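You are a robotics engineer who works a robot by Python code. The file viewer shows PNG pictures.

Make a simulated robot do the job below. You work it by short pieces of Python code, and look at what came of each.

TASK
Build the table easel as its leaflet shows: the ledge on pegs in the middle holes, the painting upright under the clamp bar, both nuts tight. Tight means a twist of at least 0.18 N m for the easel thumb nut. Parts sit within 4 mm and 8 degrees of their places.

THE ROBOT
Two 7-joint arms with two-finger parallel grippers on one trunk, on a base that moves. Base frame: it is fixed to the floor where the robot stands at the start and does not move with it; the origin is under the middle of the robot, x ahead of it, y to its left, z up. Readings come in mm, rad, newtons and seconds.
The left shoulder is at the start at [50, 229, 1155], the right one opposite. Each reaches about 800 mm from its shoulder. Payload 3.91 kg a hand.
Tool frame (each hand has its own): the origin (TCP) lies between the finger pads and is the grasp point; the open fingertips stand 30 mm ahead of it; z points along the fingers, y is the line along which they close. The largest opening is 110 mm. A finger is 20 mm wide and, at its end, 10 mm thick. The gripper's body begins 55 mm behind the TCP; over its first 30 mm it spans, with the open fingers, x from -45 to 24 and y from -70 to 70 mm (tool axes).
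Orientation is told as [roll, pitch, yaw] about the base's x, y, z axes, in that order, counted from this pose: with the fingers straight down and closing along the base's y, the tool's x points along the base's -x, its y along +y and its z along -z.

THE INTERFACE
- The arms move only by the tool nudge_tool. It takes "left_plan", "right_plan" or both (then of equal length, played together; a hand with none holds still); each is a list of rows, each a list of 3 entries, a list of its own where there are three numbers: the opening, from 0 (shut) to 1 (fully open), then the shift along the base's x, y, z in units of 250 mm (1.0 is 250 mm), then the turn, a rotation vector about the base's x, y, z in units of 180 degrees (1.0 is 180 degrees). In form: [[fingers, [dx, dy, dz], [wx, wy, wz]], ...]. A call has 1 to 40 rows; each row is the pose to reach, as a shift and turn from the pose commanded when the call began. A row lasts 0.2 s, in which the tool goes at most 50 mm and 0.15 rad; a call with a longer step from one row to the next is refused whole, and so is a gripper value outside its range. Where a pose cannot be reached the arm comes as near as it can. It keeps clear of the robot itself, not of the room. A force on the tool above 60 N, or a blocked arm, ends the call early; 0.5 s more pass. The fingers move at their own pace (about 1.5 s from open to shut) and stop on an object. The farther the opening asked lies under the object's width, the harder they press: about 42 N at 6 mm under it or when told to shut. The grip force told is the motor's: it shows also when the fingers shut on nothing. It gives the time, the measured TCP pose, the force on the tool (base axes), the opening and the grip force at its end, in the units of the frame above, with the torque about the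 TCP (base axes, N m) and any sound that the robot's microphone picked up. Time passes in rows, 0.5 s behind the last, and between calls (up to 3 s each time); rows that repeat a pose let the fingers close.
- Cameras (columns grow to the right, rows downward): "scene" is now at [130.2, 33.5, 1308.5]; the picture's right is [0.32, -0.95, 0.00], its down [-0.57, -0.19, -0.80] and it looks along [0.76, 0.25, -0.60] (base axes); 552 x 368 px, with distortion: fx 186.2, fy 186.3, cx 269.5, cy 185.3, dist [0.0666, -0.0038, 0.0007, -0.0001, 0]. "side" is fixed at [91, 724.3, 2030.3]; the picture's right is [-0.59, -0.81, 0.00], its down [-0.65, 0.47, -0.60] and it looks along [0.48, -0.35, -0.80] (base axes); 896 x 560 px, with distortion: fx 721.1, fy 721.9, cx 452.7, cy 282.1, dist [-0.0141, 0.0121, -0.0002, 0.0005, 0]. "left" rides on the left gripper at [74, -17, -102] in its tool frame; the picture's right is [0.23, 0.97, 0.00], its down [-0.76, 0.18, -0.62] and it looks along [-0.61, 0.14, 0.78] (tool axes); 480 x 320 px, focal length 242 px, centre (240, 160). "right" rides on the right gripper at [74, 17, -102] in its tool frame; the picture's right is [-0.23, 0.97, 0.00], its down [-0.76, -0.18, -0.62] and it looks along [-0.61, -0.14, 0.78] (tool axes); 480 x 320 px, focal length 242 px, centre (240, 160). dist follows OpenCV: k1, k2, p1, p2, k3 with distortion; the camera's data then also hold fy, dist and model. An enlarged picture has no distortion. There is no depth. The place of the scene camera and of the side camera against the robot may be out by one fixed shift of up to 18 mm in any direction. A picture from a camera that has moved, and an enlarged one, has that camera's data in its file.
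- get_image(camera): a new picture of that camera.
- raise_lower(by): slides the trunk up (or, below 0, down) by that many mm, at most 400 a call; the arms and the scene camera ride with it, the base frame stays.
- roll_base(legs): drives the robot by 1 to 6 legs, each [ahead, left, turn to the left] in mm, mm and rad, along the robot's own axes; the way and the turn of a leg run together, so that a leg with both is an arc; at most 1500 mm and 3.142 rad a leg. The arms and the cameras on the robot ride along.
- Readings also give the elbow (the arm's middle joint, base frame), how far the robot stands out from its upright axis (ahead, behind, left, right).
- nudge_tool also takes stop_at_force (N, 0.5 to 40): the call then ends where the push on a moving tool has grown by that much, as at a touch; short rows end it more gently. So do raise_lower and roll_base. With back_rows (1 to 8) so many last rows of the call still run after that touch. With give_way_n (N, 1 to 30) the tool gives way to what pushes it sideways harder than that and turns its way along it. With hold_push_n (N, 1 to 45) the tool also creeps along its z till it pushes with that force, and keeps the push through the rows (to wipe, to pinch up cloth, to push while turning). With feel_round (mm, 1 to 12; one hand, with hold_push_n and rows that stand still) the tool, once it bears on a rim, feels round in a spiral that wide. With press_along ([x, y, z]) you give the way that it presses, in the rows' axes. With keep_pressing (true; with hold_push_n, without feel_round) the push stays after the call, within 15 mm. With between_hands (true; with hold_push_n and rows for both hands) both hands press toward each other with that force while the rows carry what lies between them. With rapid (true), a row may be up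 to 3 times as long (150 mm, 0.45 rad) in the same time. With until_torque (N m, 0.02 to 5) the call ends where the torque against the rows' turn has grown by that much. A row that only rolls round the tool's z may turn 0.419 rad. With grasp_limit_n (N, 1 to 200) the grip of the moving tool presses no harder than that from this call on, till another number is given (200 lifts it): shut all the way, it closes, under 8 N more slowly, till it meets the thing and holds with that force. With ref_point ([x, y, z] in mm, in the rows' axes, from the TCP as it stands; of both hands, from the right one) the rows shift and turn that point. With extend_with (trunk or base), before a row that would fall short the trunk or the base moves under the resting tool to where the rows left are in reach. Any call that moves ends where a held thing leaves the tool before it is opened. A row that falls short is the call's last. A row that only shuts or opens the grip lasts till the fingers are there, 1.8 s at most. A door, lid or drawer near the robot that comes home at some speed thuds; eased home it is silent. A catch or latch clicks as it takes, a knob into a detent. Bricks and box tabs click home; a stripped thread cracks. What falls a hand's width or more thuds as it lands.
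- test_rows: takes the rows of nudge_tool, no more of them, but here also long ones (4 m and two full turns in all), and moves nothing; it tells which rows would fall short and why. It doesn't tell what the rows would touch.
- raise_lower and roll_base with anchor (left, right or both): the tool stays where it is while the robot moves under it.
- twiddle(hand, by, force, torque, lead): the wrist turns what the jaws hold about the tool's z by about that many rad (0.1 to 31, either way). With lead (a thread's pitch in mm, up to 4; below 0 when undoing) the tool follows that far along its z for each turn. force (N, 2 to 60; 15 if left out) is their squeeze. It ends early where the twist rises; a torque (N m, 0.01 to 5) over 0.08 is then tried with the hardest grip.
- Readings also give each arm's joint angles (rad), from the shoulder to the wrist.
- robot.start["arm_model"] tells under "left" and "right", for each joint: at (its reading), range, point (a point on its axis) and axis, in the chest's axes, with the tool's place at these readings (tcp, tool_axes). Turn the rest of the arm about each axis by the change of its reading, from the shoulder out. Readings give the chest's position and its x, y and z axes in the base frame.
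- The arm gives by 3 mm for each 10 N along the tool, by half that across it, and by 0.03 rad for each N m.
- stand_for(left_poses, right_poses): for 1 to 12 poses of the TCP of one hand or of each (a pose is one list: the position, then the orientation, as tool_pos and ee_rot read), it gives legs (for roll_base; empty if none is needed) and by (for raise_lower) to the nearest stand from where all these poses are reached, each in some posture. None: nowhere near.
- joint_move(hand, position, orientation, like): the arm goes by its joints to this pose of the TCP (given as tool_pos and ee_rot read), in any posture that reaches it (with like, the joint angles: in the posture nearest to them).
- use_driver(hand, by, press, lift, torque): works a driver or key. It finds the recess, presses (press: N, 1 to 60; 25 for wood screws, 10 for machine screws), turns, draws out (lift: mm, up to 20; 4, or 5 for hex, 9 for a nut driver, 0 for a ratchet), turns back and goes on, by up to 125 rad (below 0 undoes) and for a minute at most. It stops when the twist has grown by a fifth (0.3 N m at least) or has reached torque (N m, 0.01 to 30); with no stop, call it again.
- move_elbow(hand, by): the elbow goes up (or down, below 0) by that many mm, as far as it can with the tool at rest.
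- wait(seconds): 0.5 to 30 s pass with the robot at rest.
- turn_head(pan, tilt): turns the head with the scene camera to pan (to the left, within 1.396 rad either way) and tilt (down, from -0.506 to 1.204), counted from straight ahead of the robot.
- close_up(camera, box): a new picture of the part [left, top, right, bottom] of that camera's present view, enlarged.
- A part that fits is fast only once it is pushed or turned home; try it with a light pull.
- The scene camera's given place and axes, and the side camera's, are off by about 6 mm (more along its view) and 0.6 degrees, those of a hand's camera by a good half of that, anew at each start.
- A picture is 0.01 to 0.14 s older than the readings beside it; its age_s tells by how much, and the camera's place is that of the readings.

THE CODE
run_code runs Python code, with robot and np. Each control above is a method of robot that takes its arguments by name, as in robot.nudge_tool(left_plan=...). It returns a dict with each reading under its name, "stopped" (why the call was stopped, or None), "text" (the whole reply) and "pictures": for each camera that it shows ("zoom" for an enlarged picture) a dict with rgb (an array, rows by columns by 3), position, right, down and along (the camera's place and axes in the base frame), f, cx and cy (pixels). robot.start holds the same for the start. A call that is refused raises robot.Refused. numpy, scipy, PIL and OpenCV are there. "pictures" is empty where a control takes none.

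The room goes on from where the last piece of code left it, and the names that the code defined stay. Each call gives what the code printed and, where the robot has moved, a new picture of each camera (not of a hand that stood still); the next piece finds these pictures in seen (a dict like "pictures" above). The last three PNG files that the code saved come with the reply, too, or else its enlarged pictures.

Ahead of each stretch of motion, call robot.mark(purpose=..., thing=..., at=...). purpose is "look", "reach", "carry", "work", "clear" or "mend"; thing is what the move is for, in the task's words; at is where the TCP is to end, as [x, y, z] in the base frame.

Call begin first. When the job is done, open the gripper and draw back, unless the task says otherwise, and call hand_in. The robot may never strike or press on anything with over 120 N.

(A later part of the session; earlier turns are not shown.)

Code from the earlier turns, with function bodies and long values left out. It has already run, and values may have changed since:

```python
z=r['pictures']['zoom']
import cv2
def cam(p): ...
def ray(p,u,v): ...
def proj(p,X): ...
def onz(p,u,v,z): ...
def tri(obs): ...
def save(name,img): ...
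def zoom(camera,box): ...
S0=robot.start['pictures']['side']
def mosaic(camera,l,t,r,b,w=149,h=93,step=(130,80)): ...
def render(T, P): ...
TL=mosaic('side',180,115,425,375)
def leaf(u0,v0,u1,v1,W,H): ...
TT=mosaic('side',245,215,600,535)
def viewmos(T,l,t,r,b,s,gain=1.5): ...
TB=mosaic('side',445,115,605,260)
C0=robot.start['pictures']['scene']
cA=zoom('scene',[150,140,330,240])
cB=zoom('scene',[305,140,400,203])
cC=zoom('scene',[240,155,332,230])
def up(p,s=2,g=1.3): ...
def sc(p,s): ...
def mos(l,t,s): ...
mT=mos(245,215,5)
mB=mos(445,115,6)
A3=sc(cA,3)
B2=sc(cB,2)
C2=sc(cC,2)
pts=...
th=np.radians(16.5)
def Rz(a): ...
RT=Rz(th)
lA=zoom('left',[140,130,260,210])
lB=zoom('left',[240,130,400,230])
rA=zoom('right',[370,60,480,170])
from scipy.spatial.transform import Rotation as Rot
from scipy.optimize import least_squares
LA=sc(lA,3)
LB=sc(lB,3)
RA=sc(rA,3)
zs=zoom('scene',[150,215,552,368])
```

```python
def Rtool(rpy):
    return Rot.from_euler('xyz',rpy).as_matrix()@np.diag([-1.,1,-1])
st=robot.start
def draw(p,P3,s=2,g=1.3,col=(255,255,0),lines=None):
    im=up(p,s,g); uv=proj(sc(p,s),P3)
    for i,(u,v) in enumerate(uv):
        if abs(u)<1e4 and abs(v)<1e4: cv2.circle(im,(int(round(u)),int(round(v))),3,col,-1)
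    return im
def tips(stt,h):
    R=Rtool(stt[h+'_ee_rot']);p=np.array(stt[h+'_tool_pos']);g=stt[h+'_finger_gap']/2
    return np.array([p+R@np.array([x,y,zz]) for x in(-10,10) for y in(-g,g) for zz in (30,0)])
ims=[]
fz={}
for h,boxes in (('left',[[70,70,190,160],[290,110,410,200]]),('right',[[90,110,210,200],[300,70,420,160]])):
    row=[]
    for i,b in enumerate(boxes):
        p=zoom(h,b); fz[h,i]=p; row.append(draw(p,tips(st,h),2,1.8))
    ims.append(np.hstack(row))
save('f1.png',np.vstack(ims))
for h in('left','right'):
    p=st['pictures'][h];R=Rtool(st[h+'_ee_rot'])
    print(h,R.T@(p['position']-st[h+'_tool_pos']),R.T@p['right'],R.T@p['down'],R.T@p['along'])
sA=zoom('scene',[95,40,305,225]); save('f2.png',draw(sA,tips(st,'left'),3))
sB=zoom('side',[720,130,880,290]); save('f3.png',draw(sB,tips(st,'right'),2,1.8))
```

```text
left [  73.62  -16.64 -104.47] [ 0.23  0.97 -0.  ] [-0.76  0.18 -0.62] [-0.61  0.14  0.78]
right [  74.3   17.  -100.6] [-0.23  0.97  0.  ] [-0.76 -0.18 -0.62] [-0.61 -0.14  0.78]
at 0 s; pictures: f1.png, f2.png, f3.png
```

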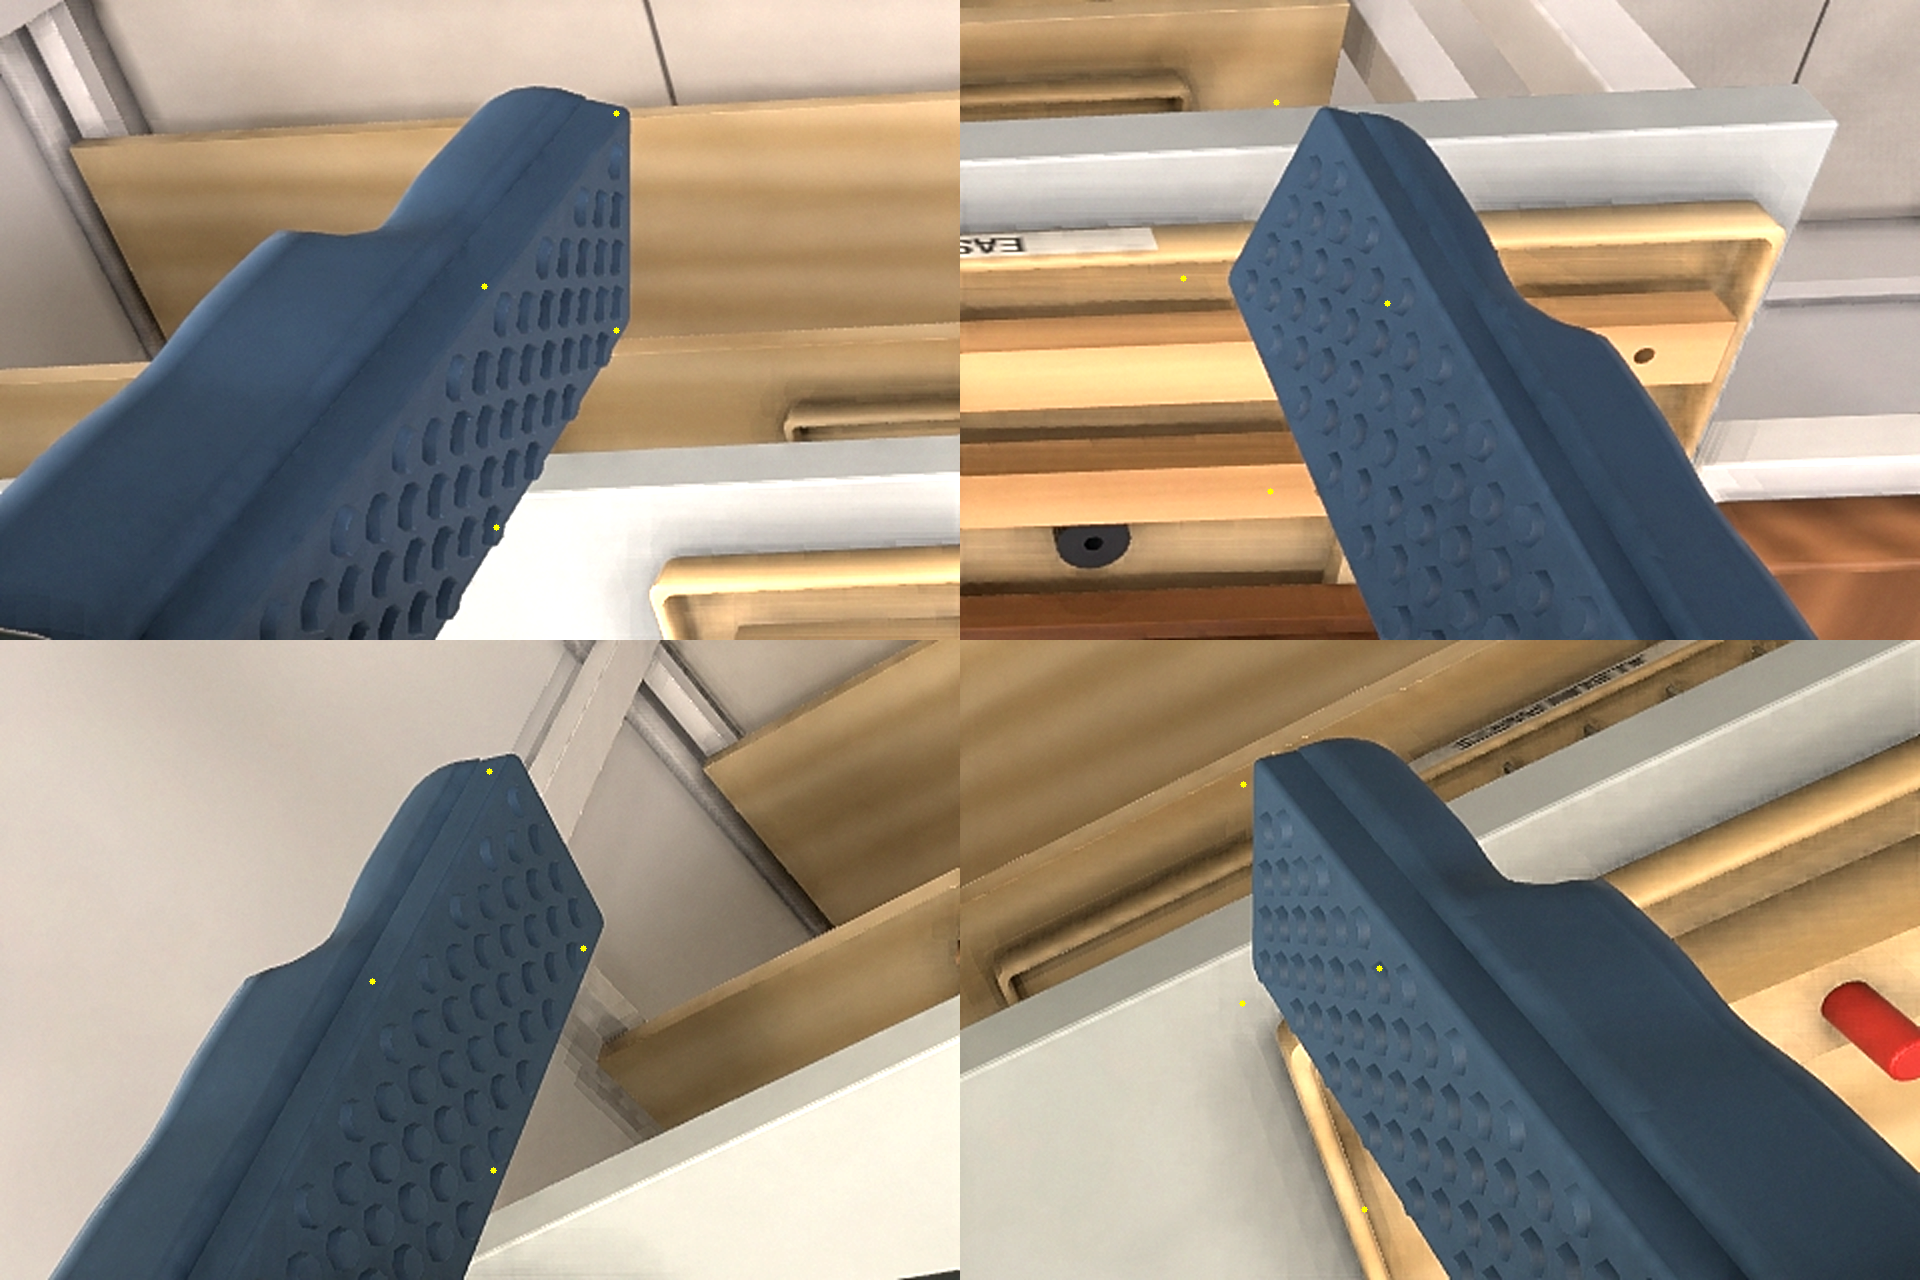

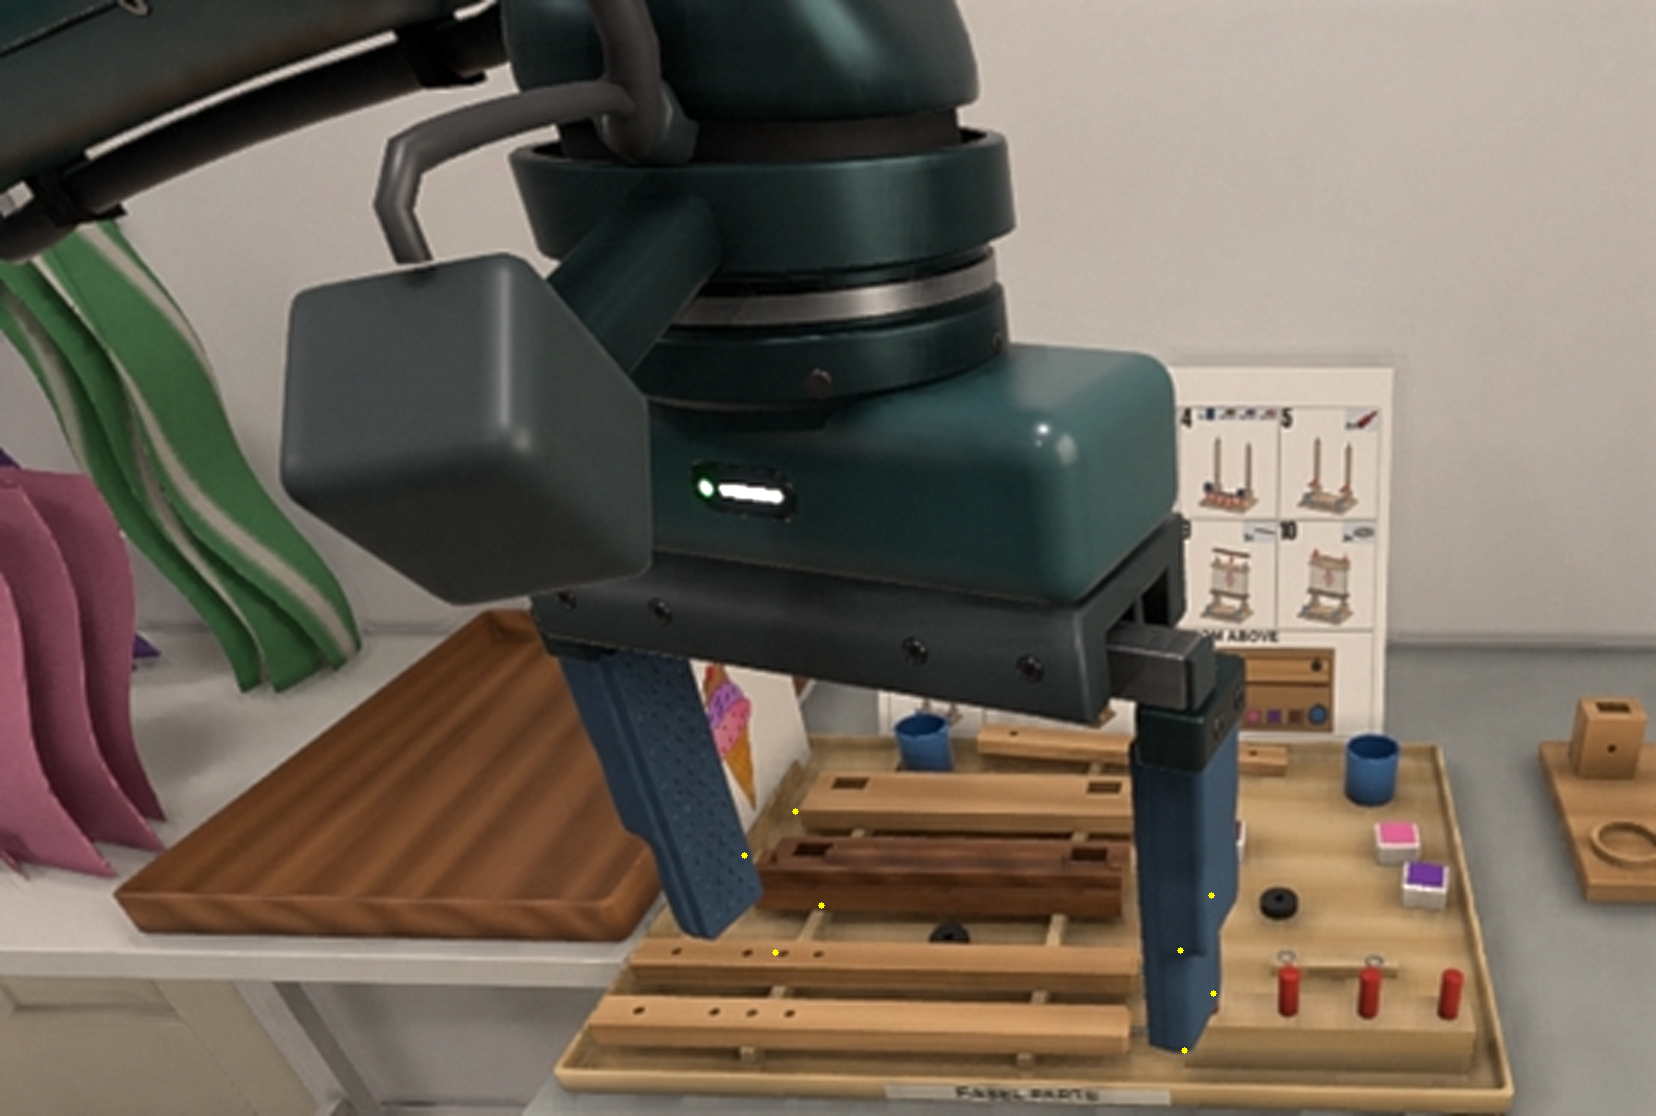

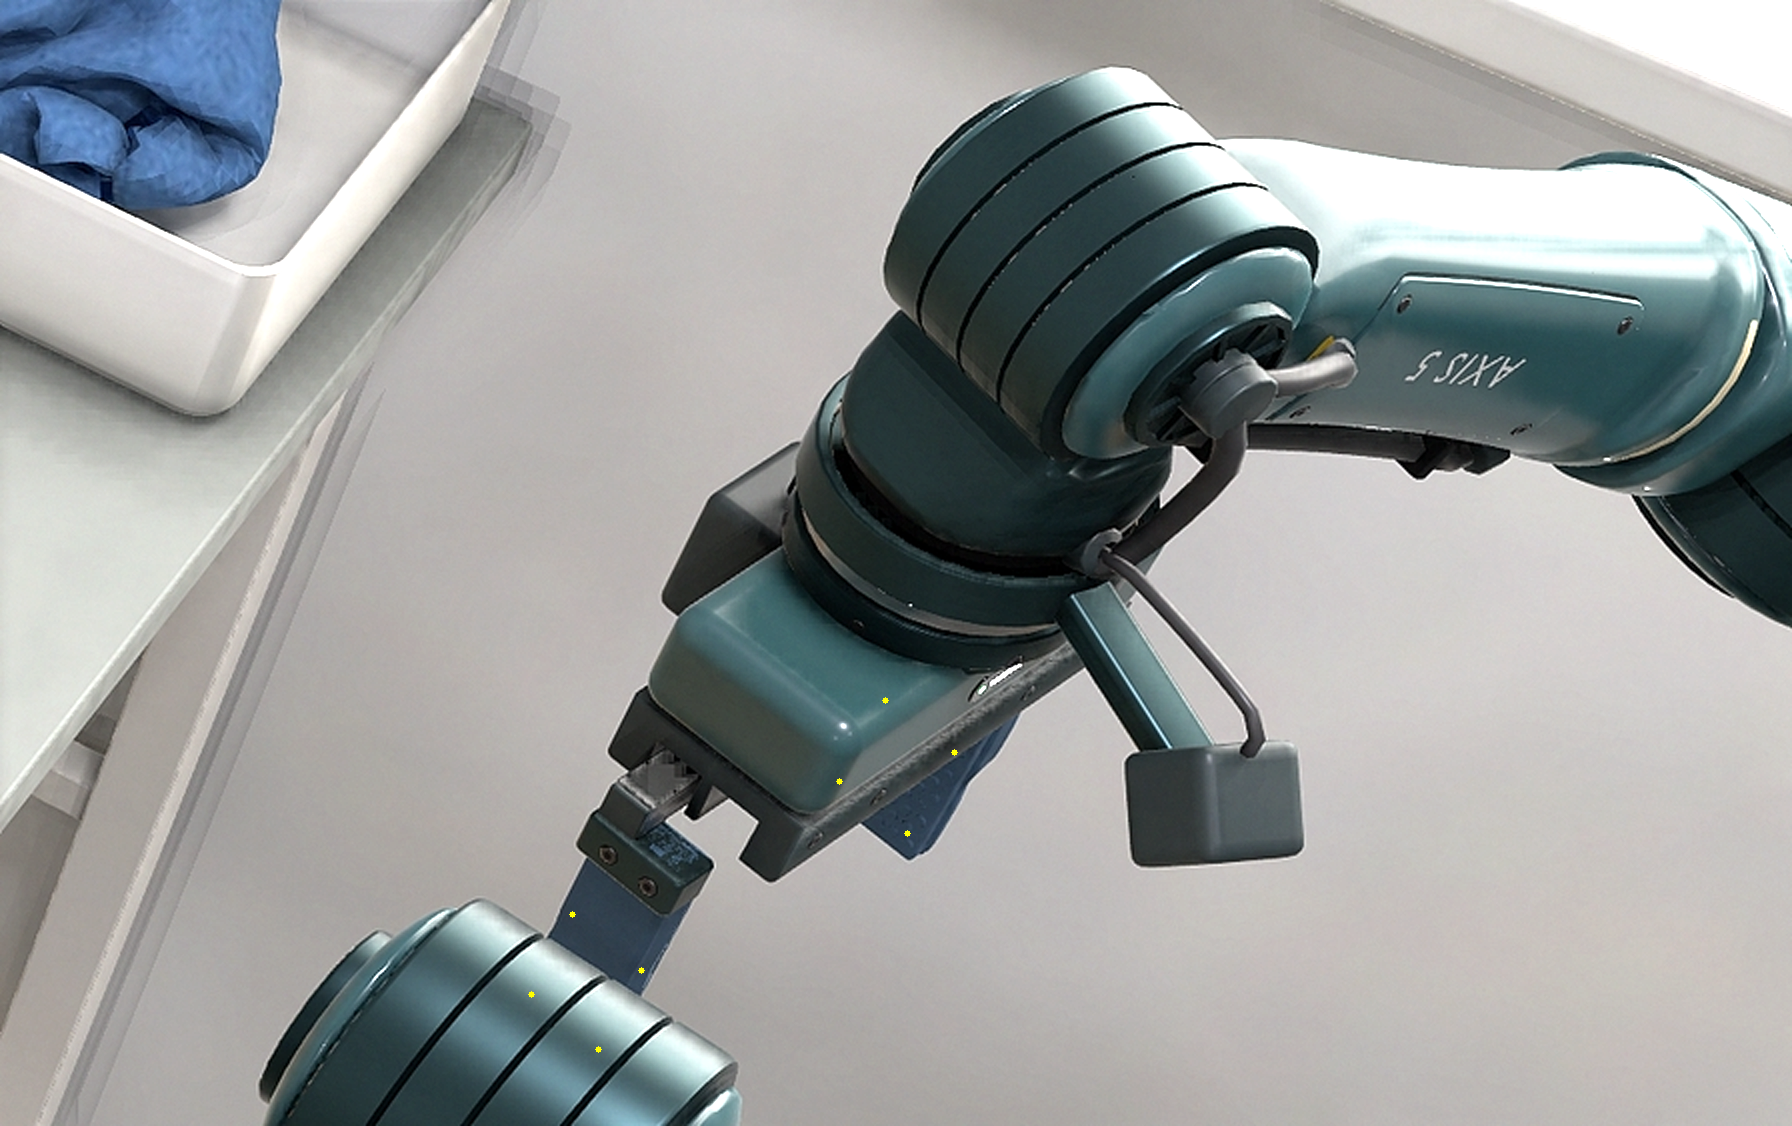

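```python
ZS=sc(zs,3)
def onY(p,u,v,Y,ax=1):
    o,d=ray(p,u,v);o=RT.T@o;d=RT.T@d;return o+d*(Y-o[ax])/d[ax]
print('low shelf',onY(ZS,250,770,385),onY(ZS,1113,797,-795),'upper',onY(ZS,192,632,385),onY(ZS,1240,660,-795))
print('sill',onY(S0,757,66,-820),onY(S0,896,120,-820))
for zz in (850,900,950,1000): print(zz,RT.T@onz(S0,742,84,zz),RT.T@onz(S0,757,66,zz),RT.T@onz(S0,896,160,zz))
AM=st['arm_model']
def fk(h,q,full=False):
    m=AM[h];R=np.eye(3);t=np.zeros(3);P=[];A=[]
    for i in range(7):
        a=np.array(m['axis'][i]);a=a/np.linalg.norm(a);p=np.array(m['point'][i])
        P.append(R@p+t);A.append(R@a)
        d=q[i]-m['at'][i];K=np.array([[0,-a[2],a[1]],[a[2],0,-a[0]],[-a[1],a[0],0]])
        Ri=np.eye(3)+np.sin(d)*K+(1-np.cos(d))*K@K
        t=R@(p-Ri@p)+t;R=R@Ri
    T=R@np.array(m['tcp'])+t;Rt=R@np.array(m['tool_axes']).T
    return (T,Rt,np.array(P),np.array(A)) if full else (T,Rt)
for h in ('left','right'):
    print(h,fk(h,np.zeros(7),True))
def w(p): return RT@np.array(p,float)
for X in (900,1000,1050,1100,1150):
    p=w([X,-200,900]); r=robot.stand_for(left_poses=[[*p,0,0,th]],right_poses=[[*w([X,-450,900]),0,0,th]])
    print(X,r['text'].replace('\n',' '), RT.T@np.array([*r['legs'][0][:2],0]) if r.get('legs') else None)
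```

```text
low shelf [680.64 385.   146.14] [ 694.8  -795.    122.19] upper [675.32 385.   475.88] [ 692.19 -795.    455.45]
sill [ 576.72 -820.   1024.41] [ 271.46 -820.   1028.8 ]
850 [ 626.13 -984.08  850.  ] [  625.92 -1078.11   850.  ] [ 223.07 -943.12  850.  ]
900 [ 612.01 -914.07  900.  ] [  611.81 -1004.12   900.  ] [ 226.03 -874.84  900.  ]
950 [ 597.9  -844.05  950.  ] [ 597.71 -930.12  950.  ] [ 228.99 -806.57  950.  ]
1000 [ 583.79 -774.04 1000.  ] [ 583.6  -856.13 1000.  ] [ 231.95 -738.29 1000.  ]
left (array([  50.08,  229.09, -800.03]), array([[-1.,  0.,  0.],
       [ 0.,  1., -0.],
       [-0., -0., -1.]]), array([[  50.  ,  164.6 ,    0.  ],
       [  50.  ,  229.  ,    0.  ],
       [  50.01,  229.02,  -92.97],
       [  70.06,  229.03, -310.02],
       [  50.09,  229.  , -405.99],
       [  50.06,  228.99, -610.03],
       [  50.05,  229.02, -665.03]]), array([[ 0., -1.,  0.],
       [ 1.,  0., -0.],
       [ 0., -0.,  1.],
       [-0., -1.,  0.],
       [-0., -0.,  1.],
       [-0., -1., -0.],
       [-0.,  0.,  1.]]))
right (array([  50.14, -229.01, -799.98]), array([[-1., -0., -0.],
       [-0.,  1., -0.],
       [ 0., -0., -1.]]), array([[  50.  , -164.6 ,    0.  ],
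       [  50.  , -229.  ,    0.  ],
       [  50.  , -229.03,  -92.98],
       [  70.05, -228.98, -310.  ],
       [  50.1 , -229.05, -405.97],
       [  50.1 , -229.06, -609.98],
       [  50.11, -229.05, -664.98]]), array([[ 0., -1.,  0.],
       [-1.,  0.,  0.],
       [ 0.,  0., -1.],
       [ 0., -1.,  0.],
       [-0., -0., -1.],
       [ 0., -1.,  0.],
       [-0., -0., -1.]]))
900 legs: [[450.0, -150.0, 0.0], [0.0, 0.0, 0.262]] by: 0.0 [ 388.87 -271.63    0.  ]
1000 legs: [[450.0, -150.0, 0.0], [0.0, 0.0, 0.262]] by: -100.0 [ 388.87 -271.63    0.  ]
1050 legs: None by: None None
1100 legs: None by: None None
1150 legs: None by: None None
at 0 s; pictures: scene, side
```

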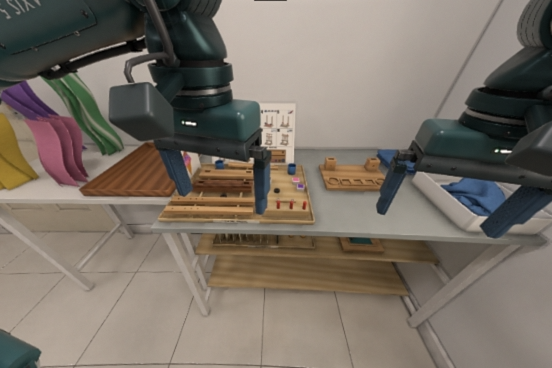

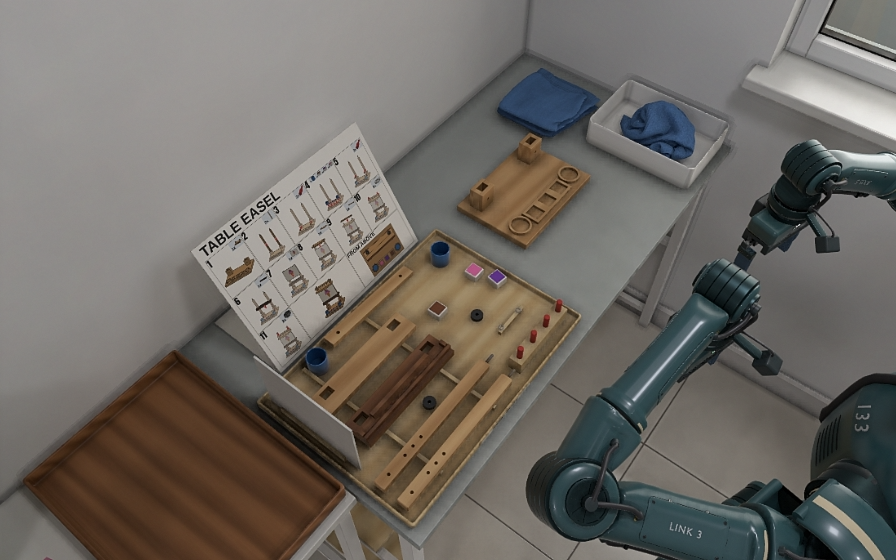

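```python
for p in ([-1300,0,900],[-1800,0,900],[0,1500,900],w([300,-1250,1000]),w([1000,100,900]),w([1030,100,900]),w([1100,100,900]),w([1130,-300,900])):
    r=robot.stand_for(left_poses=[[*p,0,0,th]]); print(np.round(p),r['text'].replace('\n',' '), RT.T@np.array([*r['legs'][0][:2],0]) if r.get('legs') else None)
LIM=np.array(AM['left']['range'])
def rot(a,d):
    K=np.array([[0,-a[2],a[1]],[a[2],0,-a[0]],[-a[1],a[0],0]],float)
    return np.eye(3)+np.sin(d)*K+(1-np.cos(d))*K@K
def Rx(a): return rot([1,0,0],a)
def Ry(a): return rot([0,1,0],a)
R0=np.diag([-1.,1,-1])
# analytic IK; left: R=Ry(-q1)Rx(q2)Rz(q3)Ry(-q4)Rz(q5)Ry(-q6)Rz(q7)R0 ; right mirrored
def ik_all(h,p,R,nsw=72):
    s=1 if h=='left' else -1
    M=np.diag([1,s,1.]); p=M@p; R=M@R@M
    S=np.array([50,229,0.]);W=p-190*R[:,2];v=W-S;d=np.linalg.norm(v)
    a=np.hypot(310,20);b=np.hypot(300,20)
    c=(d*d-a*a-b*b)/(2*a*b)
    if c>1 or c<-1: return np.zeros((0,7)),np.zeros((0,3)),d
    q4=np.arccos(c)-np.arctan2(20,310)-np.arctan2(20,300)
    q4=np.arccos(c)+np.arctan2(20,310)+np.arctan2(20,300)
    E0=np.array([20,0,-310.]);W0=E0+Ry(-q4)@np.array([-20,0,-300.])
    n=v/d;Ra=Rot.align_vectors([n],[W0/np.linalg.norm(W0)])[0].as_matrix()
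    Rs=Rot.from_rotvec(np.outer(np.linspace(-np.pi,np.pi,nsw,endpoint=False),n)).as_matrix()@Ra
    e=Rot.from_matrix(Rs).as_euler('YXZ')
    Rw=np.transpose(Rs@Ry(-q4),(0,2,1))@(R@R0)
    f=Rot.from_matrix(Rw).as_euler('ZYZ')
    wr=lambda x:(x+np.pi)%(2*np.pi)-np.pi
    Q=[];EL=[]
    for e_ in (e,np.stack([e[:,0]+np.pi,np.pi-e[:,1],e[:,2]+np.pi],1)):
        for f_ in (f,np.stack([f[:,0]+np.pi,-f[:,1],f[:,2]+np.pi],1)):
            q=wr(np.stack([-e_[:,0],e_[:,1],e_[:,2],np.full(nsw,q4),f_[:,0],-f_[:,1],f_[:,2]],1))
            Q.append(q);EL.append((S+Rs@E0)@M)
    return np.vstack(Q),np.vstack(EL),d
def margin(Q): return np.minimum(Q-LIM[:,0],LIM[:,1]-Q).min(-1)
for h in('left','right'):
    q=np.array(AM[h]['at']);T,R_=fk(h,q);Q,E,d=ik_all(h,T,R_,360)
    i=np.argmin(np.abs(Q-q).sum(1));print(Q[i],q,E[i],d)
```

```text
[-1300     0   900] legs: None by: None None
[-1800     0   900] legs: None by: None None
[   0 1500  900] legs: [[0.0, 825.0, 0.0]] by: 0.0 [234.31 791.03   0.  ]
[  643. -1113.  1000.] legs: None by: None None
[930. 380. 900.] legs: [[375.0, 0.0, 0.0], [0.0, 0.0, -0.262]] by: 0.0 [ 359.56 -106.51    0.  ]
[959. 388. 900.] legs: [[375.0, 0.0, 0.0], [0.0, 0.0, -0.262]] by: 0.0 [ 359.56 -106.51    0.  ]
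[1026.  408.  900.] legs: [[300.0, 225.0, 0.0], [0.0, 0.0, -1.047]] by: 0.0 [351.55 130.53   0.  ]
[1169.   33.  900.] legs: [[375.0, 0.0, 0.0], [0.0, 0.0, -1.047]] by: 0.0 [ 359.56 -106.51    0.  ]
[ 2.03  0.82 -1.4   2.13 -1.02  1.81 -1.73] [ 2.02  0.82 -1.39  2.13 -1.03  1.81 -1.73] [251.23 442.12 102.88] 329.73400977909455
[ 1.64  0.58 -1.14  1.87 -1.36  2.   -1.8 ] [ 1.64  0.58 -1.13  1.87 -1.36  2.01 -1.8 ] [ 317.97 -383.59   28.11] 395.64889750636235
at 0 s; pictures: scene, side
```

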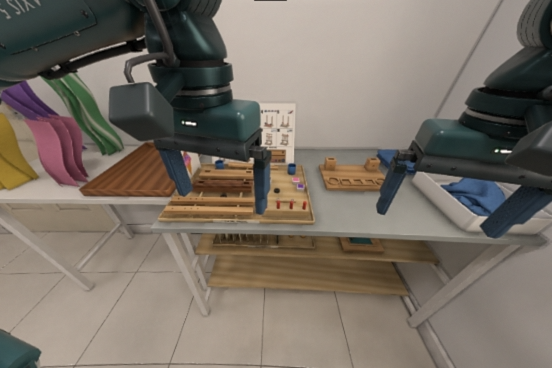

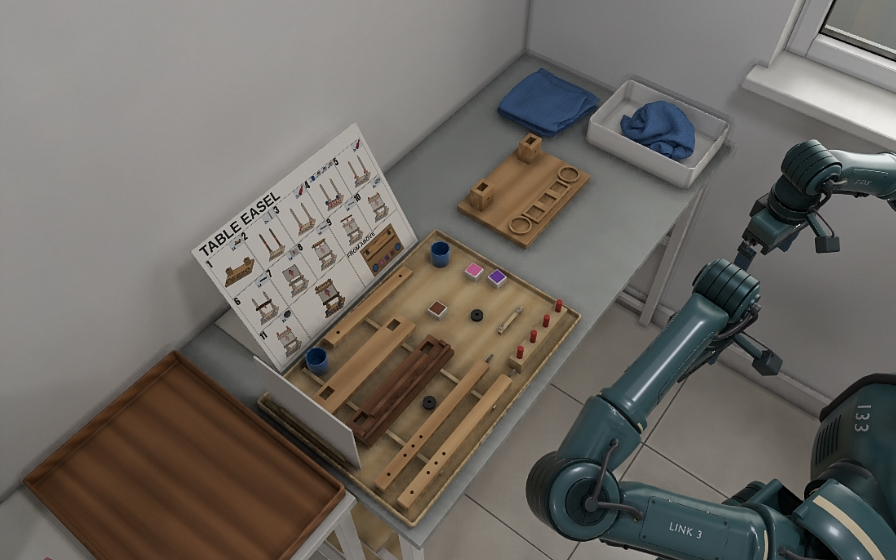

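```python
def ori(zd,xd):
    zd=np.array(zd,float);zd/=np.linalg.norm(zd);xd=np.array(xd,float);xd-=zd*(xd@zd);xd/=np.linalg.norm(xd)
    return np.stack([xd,np.cross(zd,xd),zd],1)
D=np.radians
def vert(phi): return ori([0,0,-1],[np.cos(D(phi)),np.sin(D(phi)),0])
def fwd(t,top):  # tool pointing +X', t deg below level
    t=D(t); return ori([np.cos(t),0,-np.sin(t)],np.array([np.sin(t),0,np.cos(t)])*(1 if top else -1))
def tilt(phi,t): # vertical tool with camera toward phi, fingers swung by t deg toward the camera side (camera goes up for t>0)
    t=D(t);c=np.array([np.cos(D(phi)),np.sin(D(phi)),0]);dn=np.array([0,0,-1.])
    return ori(dn*np.cos(t)+c*np.sin(t),c*np.cos(t)-dn*np.sin(t))
def best(h,stand,p,R,sgn=None,ret=False):
    X,Y,hd,cz=stand;Rb=Rz(D(hd))
    Q,E,d=ik_all(h,Rb.T@(np.array(p,float)-[X,Y,cz]),Rb.T@R,36)
    if len(Q)==0: return (-1,None,d) if ret else -1
    s=1 if h=='left' else -1
    ok=((E[:,1]*s>215)|(E[:,0]>230))&(Q[:,1]<np.pi/2+0.3)
    if sgn: ok&=Q[:,5]*sgn>0
    m=np.where(ok,margin(Q),-1);i=np.argmax(m)
    return (m[i],Q[i],d) if ret else m[i]
def rep(h,stand,name,p,R):
    s=f'{h[0]} {name:16s}'
    for sg in (1,-1):
        m,q,d=best(h,stand,p,R,sg,True); s+=f' | {m:5.2f} '+(np.array2string(q,precision=1) if q is not None and m>0 else '-')
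    print(s,'d=%d'%d)
for stand in ([375,-200,0,1155],[370,-230,-15,1155]):
    print(stand)
    for h in ('left',):
        for t in (0,30,45):
            rep(h,stand,f'upick foot {t}',[619,230-20*np.sin(D(t)),850],tilt(90,t))
            rep(h,stand,f'uplaceL {t}',[905,-264,1050],fwd(t,False))
            rep(h,stand,f'uplaceR {t}',[905,-454,1050],fwd(t,False))
        for t in (0,30):
            rep(h,stand,f'upick stud {t}',[619,230-20*np.sin(D(t)),850],tilt(-90,-t))
            rep(h,stand,f'uplaceL top {t}',[905,-264,1050],fwd(t,True))
            rep(h,stand,f'uplaceR top {t}',[905,-454,1050],fwd(t,True))
        for ph in (90,-90):
            rep(h,stand,f'ledge {ph}',[770,195,850],vert(ph))
            rep(h,stand,f'topbar {ph}',[938,105,845],vert(ph))
            rep(h,stand,f'easel lo {ph}',[910,-359,957],vert(ph))
            rep(h,[*stand[:3],1270],f'easel hi {ph}',[920,-359,1225],vert(ph))
        rep(h,stand,'paint',[840,375,1000],vert(180))
        rep(h,stand,'cupL',[926,269,860],vert(180))
```

```text
[375, -200, 0, 1155]
l upick foot 0     |  0.27 [ 1.9 -0.   2.3  2.2  1.7  0.8 -0.6] |  0.27 [ 1.9 -0.   2.3  2.2 -1.4 -0.8  2.6] d=302
l uplaceL 0        |  0.38 [ 0.9  0.  -1.2  1.7  2.5  1.5 -1.9] |  0.46 [ 1.   0.1 -1.3  1.7 -0.6 -1.5  1.3] d=425
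l uplaceR 0        | -0.19 - | -0.19 - d=573
l upick foot 30    |  0.11 [-0.5  1.2  0.   2.4 -2.5  1.9  2.3] |  0.11 [-0.5  1.2  0.   2.4  0.6 -1.9 -0.8] d=258
l uplaceL 30       |  0.44 [ 1.8  0.  -1.9  1.7 -2.4  1.4 -1.3] |  0.47 [ 1.7  0.1 -1.7  1.7  0.6 -1.5  1.7] d=430
l uplaceR 30       | -0.20 - | -0.20 - d=576
l upick foot 45    |  0.13 [-0.3  0.1  0.2  2.4  2.4  1.9  1.1] |  0.13 [-0.3  0.1  0.2  2.4 -0.7 -1.9 -2. ] d=263
l uplaceL 45       |  0.48 [ 1.7  0.1 -1.6  1.6 -2.3  1.5 -1.6] |  0.48 [ 1.7  0.1 -1.6  1.6  0.9 -1.5  1.5] d=454
l uplaceR 45       | -0.25 - | -0.25 - d=594
l upick stud 0     |  0.27 [ 1.9 -0.   2.3  2.2  1.7  0.8  2.6] |  0.27 [ 1.9 -0.   2.3  2.2 -1.4 -0.8 -0.6] d=302
l uplaceL top 0    |  0.38 [ 0.9  0.  -1.2  1.7  2.5  1.5  1.2] |  0.46 [ 1.   0.1 -1.3  1.7 -0.6 -1.5 -1.8] d=425
l uplaceR top 0    | -0.19 - | -0.19 - d=573
l upick stud 30    |  0.11 [-0.5  1.2  0.   2.4 -2.5  1.9 -0.8] |  0.11 [-0.5  1.2  0.   2.4  0.6 -1.9  2.3] d=258
l uplaceL top 30   |  0.44 [ 1.8  0.  -1.9  1.7 -2.4  1.4  1.9] |  0.47 [ 1.7  0.1 -1.7  1.7  0.6 -1.5 -1.4] d=430
l uplaceR top 30   | -0.20 - | -0.20 - d=576
l ledge 90         |  0.67 [ 1.5  1.3 -1.9  1.8 -1.7  1.2  2.1] |  0.67 [ 1.5  1.3 -1.9  1.8  1.4 -1.2 -1. ] d=399
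l topbar 90        |  0.69 [ 1.5  0.7 -1.9  1.2 -1.5  1.2  2. ] |  0.69 [ 1.5  0.7 -1.9  1.2  1.7 -1.2 -1.1] d=532
l easel lo 90      | -1.00 - | -1.00 - d=621
l easel hi 90      | -1.00 - | -1.00 - d=645
l ledge -90        |  0.67 [ 1.5  1.3 -1.9  1.8 -1.7  1.2 -1. ] |  0.67 [ 1.5  1.3 -1.9  1.8  1.4 -1.2  2.1] d=399
l topbar -90       |  0.69 [ 1.5  0.7 -1.9  1.2 -1.5  1.2 -1.1] |  0.69 [ 1.5  0.7 -1.9  1.2  1.7 -1.2  2. ] d=532
l easel lo -90     | -1.00 - | -1.00 - d=621
l easel hi -90     | -1.00 - | -1.00 - d=645
l paint            |  0.59 [1.9 0.2 1.9 1.1 1.1 1.4 1.9] |  0.59 [ 1.9  0.2  1.9  1.1 -2.  -1.4 -1.2] d=541
l cupL             |  0.44 [1.6 0.  2.  0.9 1.3 1.2 2.2] |  0.68 [ 1.5  0.9 -1.9  0.9  1.8 -1.3  0. ] d=565
[370, -230, -15, 1155]
l upick foot 0     |  0.31 [ 2.2  0.6  2.1  2.2  1.6  0.6 -0.8] |  0.31 [ 2.2  0.6  2.1  2.2 -1.5 -0.6  2.3] d=310
l uplaceL 0        |  0.48 [ 0.5  0.2 -0.8  2.   2.3  1.3 -2.2] |  0.48 [ 0.5  0.2 -0.8  2.  -0.8 -1.3  0.9] d=355
l uplaceR 0        |  0.24 [ 1.1 -0.1 -1.4  1.3  2.6  1.7 -1.7] |  0.27 [ 1.2 -0.1 -1.5  1.3 -0.4 -1.7  1.6] d=504
l upick foot 30    |  0.07 [ 1.7  0.1  2.3  2.4  2.7  0.7 -1.2] |  0.07 [ 2.1  0.4  2.4  2.4  0.1 -0.6  1.1] d=247
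l uplaceL 30       |  0.46 [ 2.   0.4 -2.1  2.  -2.3  1.5 -1.1] |  0.46 [ 2.   0.4 -2.1  2.   0.8 -1.5  2.1] d=357
l uplaceR 30       |  0.28 [ 1.6 -0.1 -1.7  1.3 -2.5  1.6 -1.4] |  0.29 [ 1.5 -0.1 -1.5  1.3  0.5 -1.7  1.6] d=506
l upick foot 45    |  0.06 [-0.5 -0.1  0.7  2.5  2.7  1.7  1.1] |  0.06 [ 1.6 -0.   2.5  2.5  0.2 -0.6  1.6] d=244
l uplaceL 45       |  0.59 [ 2.   0.5 -1.9  1.9 -2.1  1.4 -1.3] |  0.59 [ 2.   0.5 -1.9  1.9  1.1 -1.4  1.8] d=381
l uplaceR 45       |  0.29 [ 1.6 -0.1 -1.5  1.2 -2.3  1.6 -1.6] |  0.29 [ 1.6 -0.1 -1.5  1.2  0.8 -1.6  1.5] d=523
l upick stud 0     |  0.31 [2.2 0.6 2.1 2.2 1.6 0.6 2.3] |  0.31 [ 2.2  0.6  2.1  2.2 -1.5 -0.6 -0.8] d=310
l uplaceL top 0    |  0.48 [ 0.5  0.2 -0.8  2.   2.3  1.3  0.9] |  0.48 [ 0.5  0.2 -0.8  2.  -0.8 -1.3 -2.2] d=355
l uplaceR top 0    |  0.24 [ 1.1 -0.1 -1.4  1.3  2.6  1.7  1.5] |  0.27 [ 1.2 -0.1 -1.5  1.3 -0.4 -1.7 -1.6] d=504
l upick stud 30    |  0.07 [1.7 0.1 2.3 2.4 2.7 0.7 1.9] |  0.07 [ 2.1  0.4  2.4  2.4  0.1 -0.6 -2. ] d=247
l uplaceL top 30   |  0.46 [ 2.   0.4 -2.1  2.  -2.3  1.5  2.1] |  0.46 [ 2.   0.4 -2.1  2.   0.8 -1.5 -1.1] d=357
l uplaceR top 30   |  0.28 [ 1.6 -0.1 -1.7  1.3 -2.5  1.6  1.7] |  0.29 [ 1.5 -0.1 -1.5  1.3  0.5 -1.7 -1.5] d=506
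l ledge 90         |  0.59 [ 1.5  1.8 -1.9  1.9 -1.7  1.2  2. ] |  0.59 [ 1.5  1.8 -1.9  1.9  1.4 -1.2 -1.2] d=381
l topbar 90        |  0.71 [ 1.3  1.2 -1.5  1.4 -1.6  1.3  2. ] |  0.71 [ 1.3  1.2 -1.5  1.4  1.5 -1.3 -1.1] d=492
l easel lo 90      |  0.32 [ 1.9  0.  -2.2  1.  -1.   1.3  2.7] |  0.51 [ 1.6  0.1 -1.7  1.   1.7 -1.5 -0.4] d=548
l easel hi 90      |  0.38 [ 2.   0.  -1.9  0.8 -1.   1.6  2.6] |  0.38 [ 2.   0.  -1.9  0.8  2.1 -1.6 -0.5] d=574
l ledge -90        |  0.59 [ 1.5  1.8 -1.9  1.9 -1.7  1.2 -1.2] |  0.59 [ 1.5  1.8 -1.9  1.9  1.4 -1.2  2. ] d=381
l topbar -90       |  0.71 [ 1.3  1.2 -1.5  1.4 -1.6  1.3 -1.1] |  0.71 [ 1.3  1.2 -1.5  1.4  1.5 -1.3  2. ] d=492
l easel lo -90     |  0.51 [ 1.6  0.1 -1.7  1.  -1.5  1.5 -0.4] |  0.32 [ 1.9  0.  -2.2  1.   2.1 -1.3  2.7] d=548
l easel hi -90     |  0.38 [ 2.   0.  -1.9  0.8 -1.   1.6 -0.5] |  0.38 [ 2.   0.  -1.9  0.8  2.1 -1.6  2.6] d=574
l paint            |  0.68 [2.  0.6 1.8 1.1 1.  1.3 1.8] |  0.68 [ 2.   0.6  1.8  1.1 -2.1 -1.3 -1.3] d=538
l cupL             |  0.68 [1.5 0.3 1.8 1.1 1.5 1.3 2. ] |  0.71 [ 1.3  1.3 -1.5  1.1  1.6 -1.3 -0. ] d=544
at 0 s; pictures: none, as the robot has not moved
```

```python
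import time
# ---- bundle adjustment ----
CAMS=['side','scene','left','right']
CAL={c:np.zeros(6) for c in CAMS}
def fix(p,cal=None,extra=None):
    c=(cal or CAL)[p['name']]
    A=np.stack([p['right'],p['down'],p['along']],1)
    U,_,Vt=np.linalg.svd(A);A=U@Vt
    q={k:v for k,v in p.items() if k!='rgb'}
    A2=A@Rot.from_rotvec(c[:3]).as_matrix()
    pos=np.array(p['position'],float)+(A@c[3:] if p['name'] in('left','right') else c[3:])
    if extra is not None:
        A2=Rot.from_rotvec(extra[:3]).as_matrix()@A2; pos=pos+extra[3:]
    q['position']=pos;q['right'],q['down'],q['along']=A2.T
    if 'rgb' in p: q['rgb']=p['rgb']
    return q
def named(p,n,s=1):
    q=sc(p,s);q['name']=n;return q
ZS['name']='scene';SA=named(sA,'scene',3);SB=named(sB,'side',2)
F={k:named(v,k[0],2) for k,v in fz.items()}
# fingertip observations: (cam,u,v,hand,tool point)
TOOL0={h:(np.array(st[h+'_tool_pos']),Rtool(st[h+'_ee_rot'])) for h in('left','right')}
ft=[(F['left',0],629,106,'left',[10,-55,30]),(F['left',0],629,326,'left',[-10,-55,30]),
(F['left',1],367,106,'left',[10,55,30]),(F['left',1],268,283,'left',[-10,55,30]),
(F['right',0],518,114,'right',[10,-55,30]),(F['right',0],605,285,'right',[-10,-55,30]),
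(F['right',1],295,121,'right',[10,55,30]),(F['right',1],294,337,'right',[-10,55,30]),
(SA,712,939,'left',[10,55,30]),(SA,763,893,'left',[-10,55,30]),(SA,1148,1044,'left',[10,-55,30]),
(ZS,1023,459,'right',[10,55,30]),(ZS,1396,503,'right',[-10,-55,30]),(ZS,1428,546,'right',[10,-55,30]),
(SB,910,859,'right',[10,-55,30])]
groups=[['u1h0','u1h1','u1h2','u1h3','u2h0','u2h1','u2h2','u2h3'],['peg1','peg2','peg3','peg4'],['wL','wR'],['nutL','nutR'],['cupL','cupR'],['pink','purple'],['sockLh','sockRh'],['sockLc','sockRc'],['baseFL','baseBL'],['blkFL','blkFR'],['blkFLb','blkFRb']]
def ba0():
    keys=list(pts);X0=np.array([tri(pts[k])[0] for k in keys])
    def res(x):
        cal={c:x[6*i:6*i+6]*np.r_[[.01]*3,[1]*3] for i,c in enumerate(CAMS)}
        sh=x[24:27];X=x[27:].reshape(-1,3);r=[];cache={}
        def fx(p):
            if id(p) not in cache: cache[id(p)]=fix(p,cal)
            return cache[id(p)]
        for k,Xk in zip(keys,X):
            for p,u,v in pts[k]: r+=list((proj(fx(p),Xk)[0]-[u,v])/1.5)
        for p,u,v,h,t in ft:
            T,R=TOOL0[h];Xk=T+R@np.array(t);q=fx(p);dist=np.linalg.norm(Xk-q['position'])
            r+=list((proj(q,Xk)[0]-[u,v])*dist/q['f']/(0.4 if p['name']==h else 1.0))
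        for g in groups:
            zz=np.array([X[keys.index(k),2] for k in g]);r+=list((zz-zz.mean())/0.3)
        for c in CAMS:
            hc=c in('left','right')
            r+=list(cal[c][:3]/(0.004 if hc else 0.007));r+=list((cal[c][3:]-(0 if hc else sh))/(2.5 if hc else 4))
        r+=list(sh/10)
        return np.array(r)
    s=least_squares(res,np.r_[np.zeros(27),X0.ravel()])
    x=s.x
    for i,c in enumerate(CAMS): CAL[c]=x[6*i:6*i+6]*np.r_[[.01]*3,[1]*3]; print(c,np.degrees(CAL[c][:3]),CAL[c][3:])
    print('cost',s.cost,len(s.fun),np.abs(s.fun).max())
    return dict(zip(keys,x[27:].reshape(-1,3)))
LM=ba0()
for k,X in LM.items(): print(k,RT.T@X,np.array([np.linalg.norm(proj(fix(p),X)[0]-[u,v]) for p,u,v in pts[k]]))
```

```text
side [-0.11  0.09 -0.23] [ 10.41 -11.73  -8.14]
scene [-0.29 -0.1  -0.05] [ 15.48  -3.2  -12.99]
left [-0.1  -0.34 -0.21] [-1.73 -0.9   3.94]
right [-0.09 -0.17  0.16] [-1.26  1.91 -1.65]
cost 27.03307951995591 247 2.356886795553313
u1h0 [620.23 345.93 833.25] [0.12 0.22 0.2 ]
u1h1 [620.19 302.4  833.25] [0.09 0.13]
u1h2 [620.18 280.47 833.27] [0.15 0.23]
u1h3 [620.2  258.47 833.25] [0.47 0.49]
u2h0 [671.63 346.11 833.26] [0.52 0.57]
u2h1 [671.73 302.27 833.23] [0.32 0.35]
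u2h2 [671.79 280.44 833.26] [0.13 0.15]
u2h3 [671.96 258.54 833.25] [0.01 0.01]
topL [937.07 188.69 834.47] [0.27 0.37]
topR [938.72   0.51 819.57] [0.5  0.63]
nutR [754.88 -21.08 818.44] [0.08 0.09]
nutL [708.62 189.81 818.44] [1.11 0.9  1.2 ]
wL [698.52 -25.93 816.6 ] [0.24 0.19 0.16]
wR [695.18 -80.63 816.59] [0.35 0.97 0.7 ]
peg2 [625.65 -25.8  868.86] [1.12 0.38 0.46 0.76]
peg3 [625.74 -70.55 868.91] [0.81 0.57 0.09]
peg4 [ 625.61 -115.21  868.97] [1.03 0.63 0.34]
pink [ 823.93 -103.95  825.06] [0.31 0.43]
purple [ 775.71 -119.47  825.03] [0.26 0.23]
cupR [903.68 -89.97 848.2 ] [0.91 1.09]
cupL [925.4  257.64 848.05] [0.68 1.1 ]
sockLh [ 908.84 -269.12  847.14] [0.3  0.35]
sockRh [ 908.53 -457.69  847.19] [0.41 0.61]
sockLc [ 908.82 -246.69  871.73] [1.04 1.35]
sockRc [ 908.99 -434.91  871.8 ] [1.5  1.18]
baseFL [ 777.85 -229.84  818.73] [0.58 0.69]
baseFLb [ 778.28 -231.13  802.3 ] [0.51 0.49]
baseBL [ 964.72 -230.53  818.69] [0.64 0.6 ]
ringL [ 817.05 -264.62  827.34] [0.56 0.54]
peg1 [625.31  18.95 868.91] [0.47 0.1  0.19]
blkFL [611.92  32.94 839.66] [2.14 1.05 0.2 ]
blkFR [ 611.92 -129.24  839.67] [0.48 0.56 0.64]
blkFRb [ 612.42 -129.75  806.52] [0.45 0.79]
blkFLb [611.69  32.34 806.55] [3.54 1.38 0.77]
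at 0 s; pictures: none, as the robot has not moved
```

```python
for t in TT+TB+TL: t['name']='side'
def tT(obs):
    X,e=tri([(fix(p),u,v) for p,u,v in obs]);return RT.T@X,np.round(e,1)
def zT(p,u,v,zz,ax=2): return onY(fix(p),u,v,zz,ax)
print('u1 corners',[zT(mT,u,v,833.3) for u,v in [(761,1426),(816,1463),(1281,795),(1333,826)]],'stud tip',zT(mT,1347,774,825.3))
print('u2 corners',[zT(mT,u,v,833.3) for u,v in [(645,1335),(697,1372),(1170,721),(1221,752)]],'stud tip',zT(mT,1237,700,825.3))
print('u1 bottom FL',tT([(mT,816,1480),(A3,128,775)]))
print('clamp FL',tT([(mT,436,992),(A3,438,421)]),'clamp BL',zT(A3,466,367,838))
print('clamp holeR',tT([(mT,742,548),(A3,897,388)]),'holeL',tT([(mT,408,888),(A3,514,383)]))
print('ledge holeR',tT([(mT,909,658),(A3,874,489)]),'holeL',tT([(mT,578,1016),(A3,456,483)]))
print('ledge FR top',tT([(mT,1045,680),(A3,923,548)]),'FR bot',tT([(mT,1044,697),(A3,921,583)]))
print('paint far bottom',zT(A3,452,315,808),'near bottom',zT(mT,580,1272,808))
z1=named(z,'side')
print('leaflet',tT([(z1,693,272),(A3,1316,312)]),tT([(z1,557,15),(SA,1393,368)]))
save('m1.png',viewmos(TT,335,325,465,455,10,1.9))
save('m2.png',viewmos(TT,245,330,375,490,8,1.5))
save('m3.png',viewmos(TT,305,255,435,385,10,1.5))
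```

```text
u1 corners [array([630.5 , 371.33, 833.3 ]), array([607.9 , 369.68, 833.3 ]), array([632.29,  68.14, 833.3 ]), array([609.34,  66.97, 833.3 ])] stud tip [620.01  41.45 825.3 ]
u2 corners [array([682.1 , 371.48, 833.3 ]), array([659.63, 370.42, 833.3 ]), array([684.23,  67.92, 833.3 ]), array([660.95,  66.97, 833.3 ])] stud tip [672.    40.68 825.3 ]
u1 bottom FL (array([607.63, 370.85, 818.37]), array([0.5, 0.5]))
clamp FL (array([825.87, 322.05, 834.96]), array([0., 0.])) clamp BL [869.08 322.07 838.  ]
clamp holeR (array([863.36, 108.47, 834.17]), array([0.1, 0.1])) holeL (array([863.7 , 297.34, 832.93]), array([0.3, 0.3]))
ledge holeR (array([779.39, 108.04, 834.59]), array([0.4, 0.4])) holeL (array([779.05, 297.79, 833.67]), array([0.7, 0.7]))
ledge FR top (array([733.23,  82.23, 835.67]), array([1.8, 1.8])) FR bot (array([733.47,  82.44, 818.41]), array([0.6, 0.6]))
paint far bottom [969.22 368.98 808.  ] near bottom [723.43 362.27 808.  ]
leaflet (array([ 973.97, -102.27,  814.67]), array([2.5, 2.5])) (array([1125.52, -103.73, 1064.1 ]), array([0.2, 0.2]))
at 0 s; pictures: m1.png, m2.png, m3.png
```

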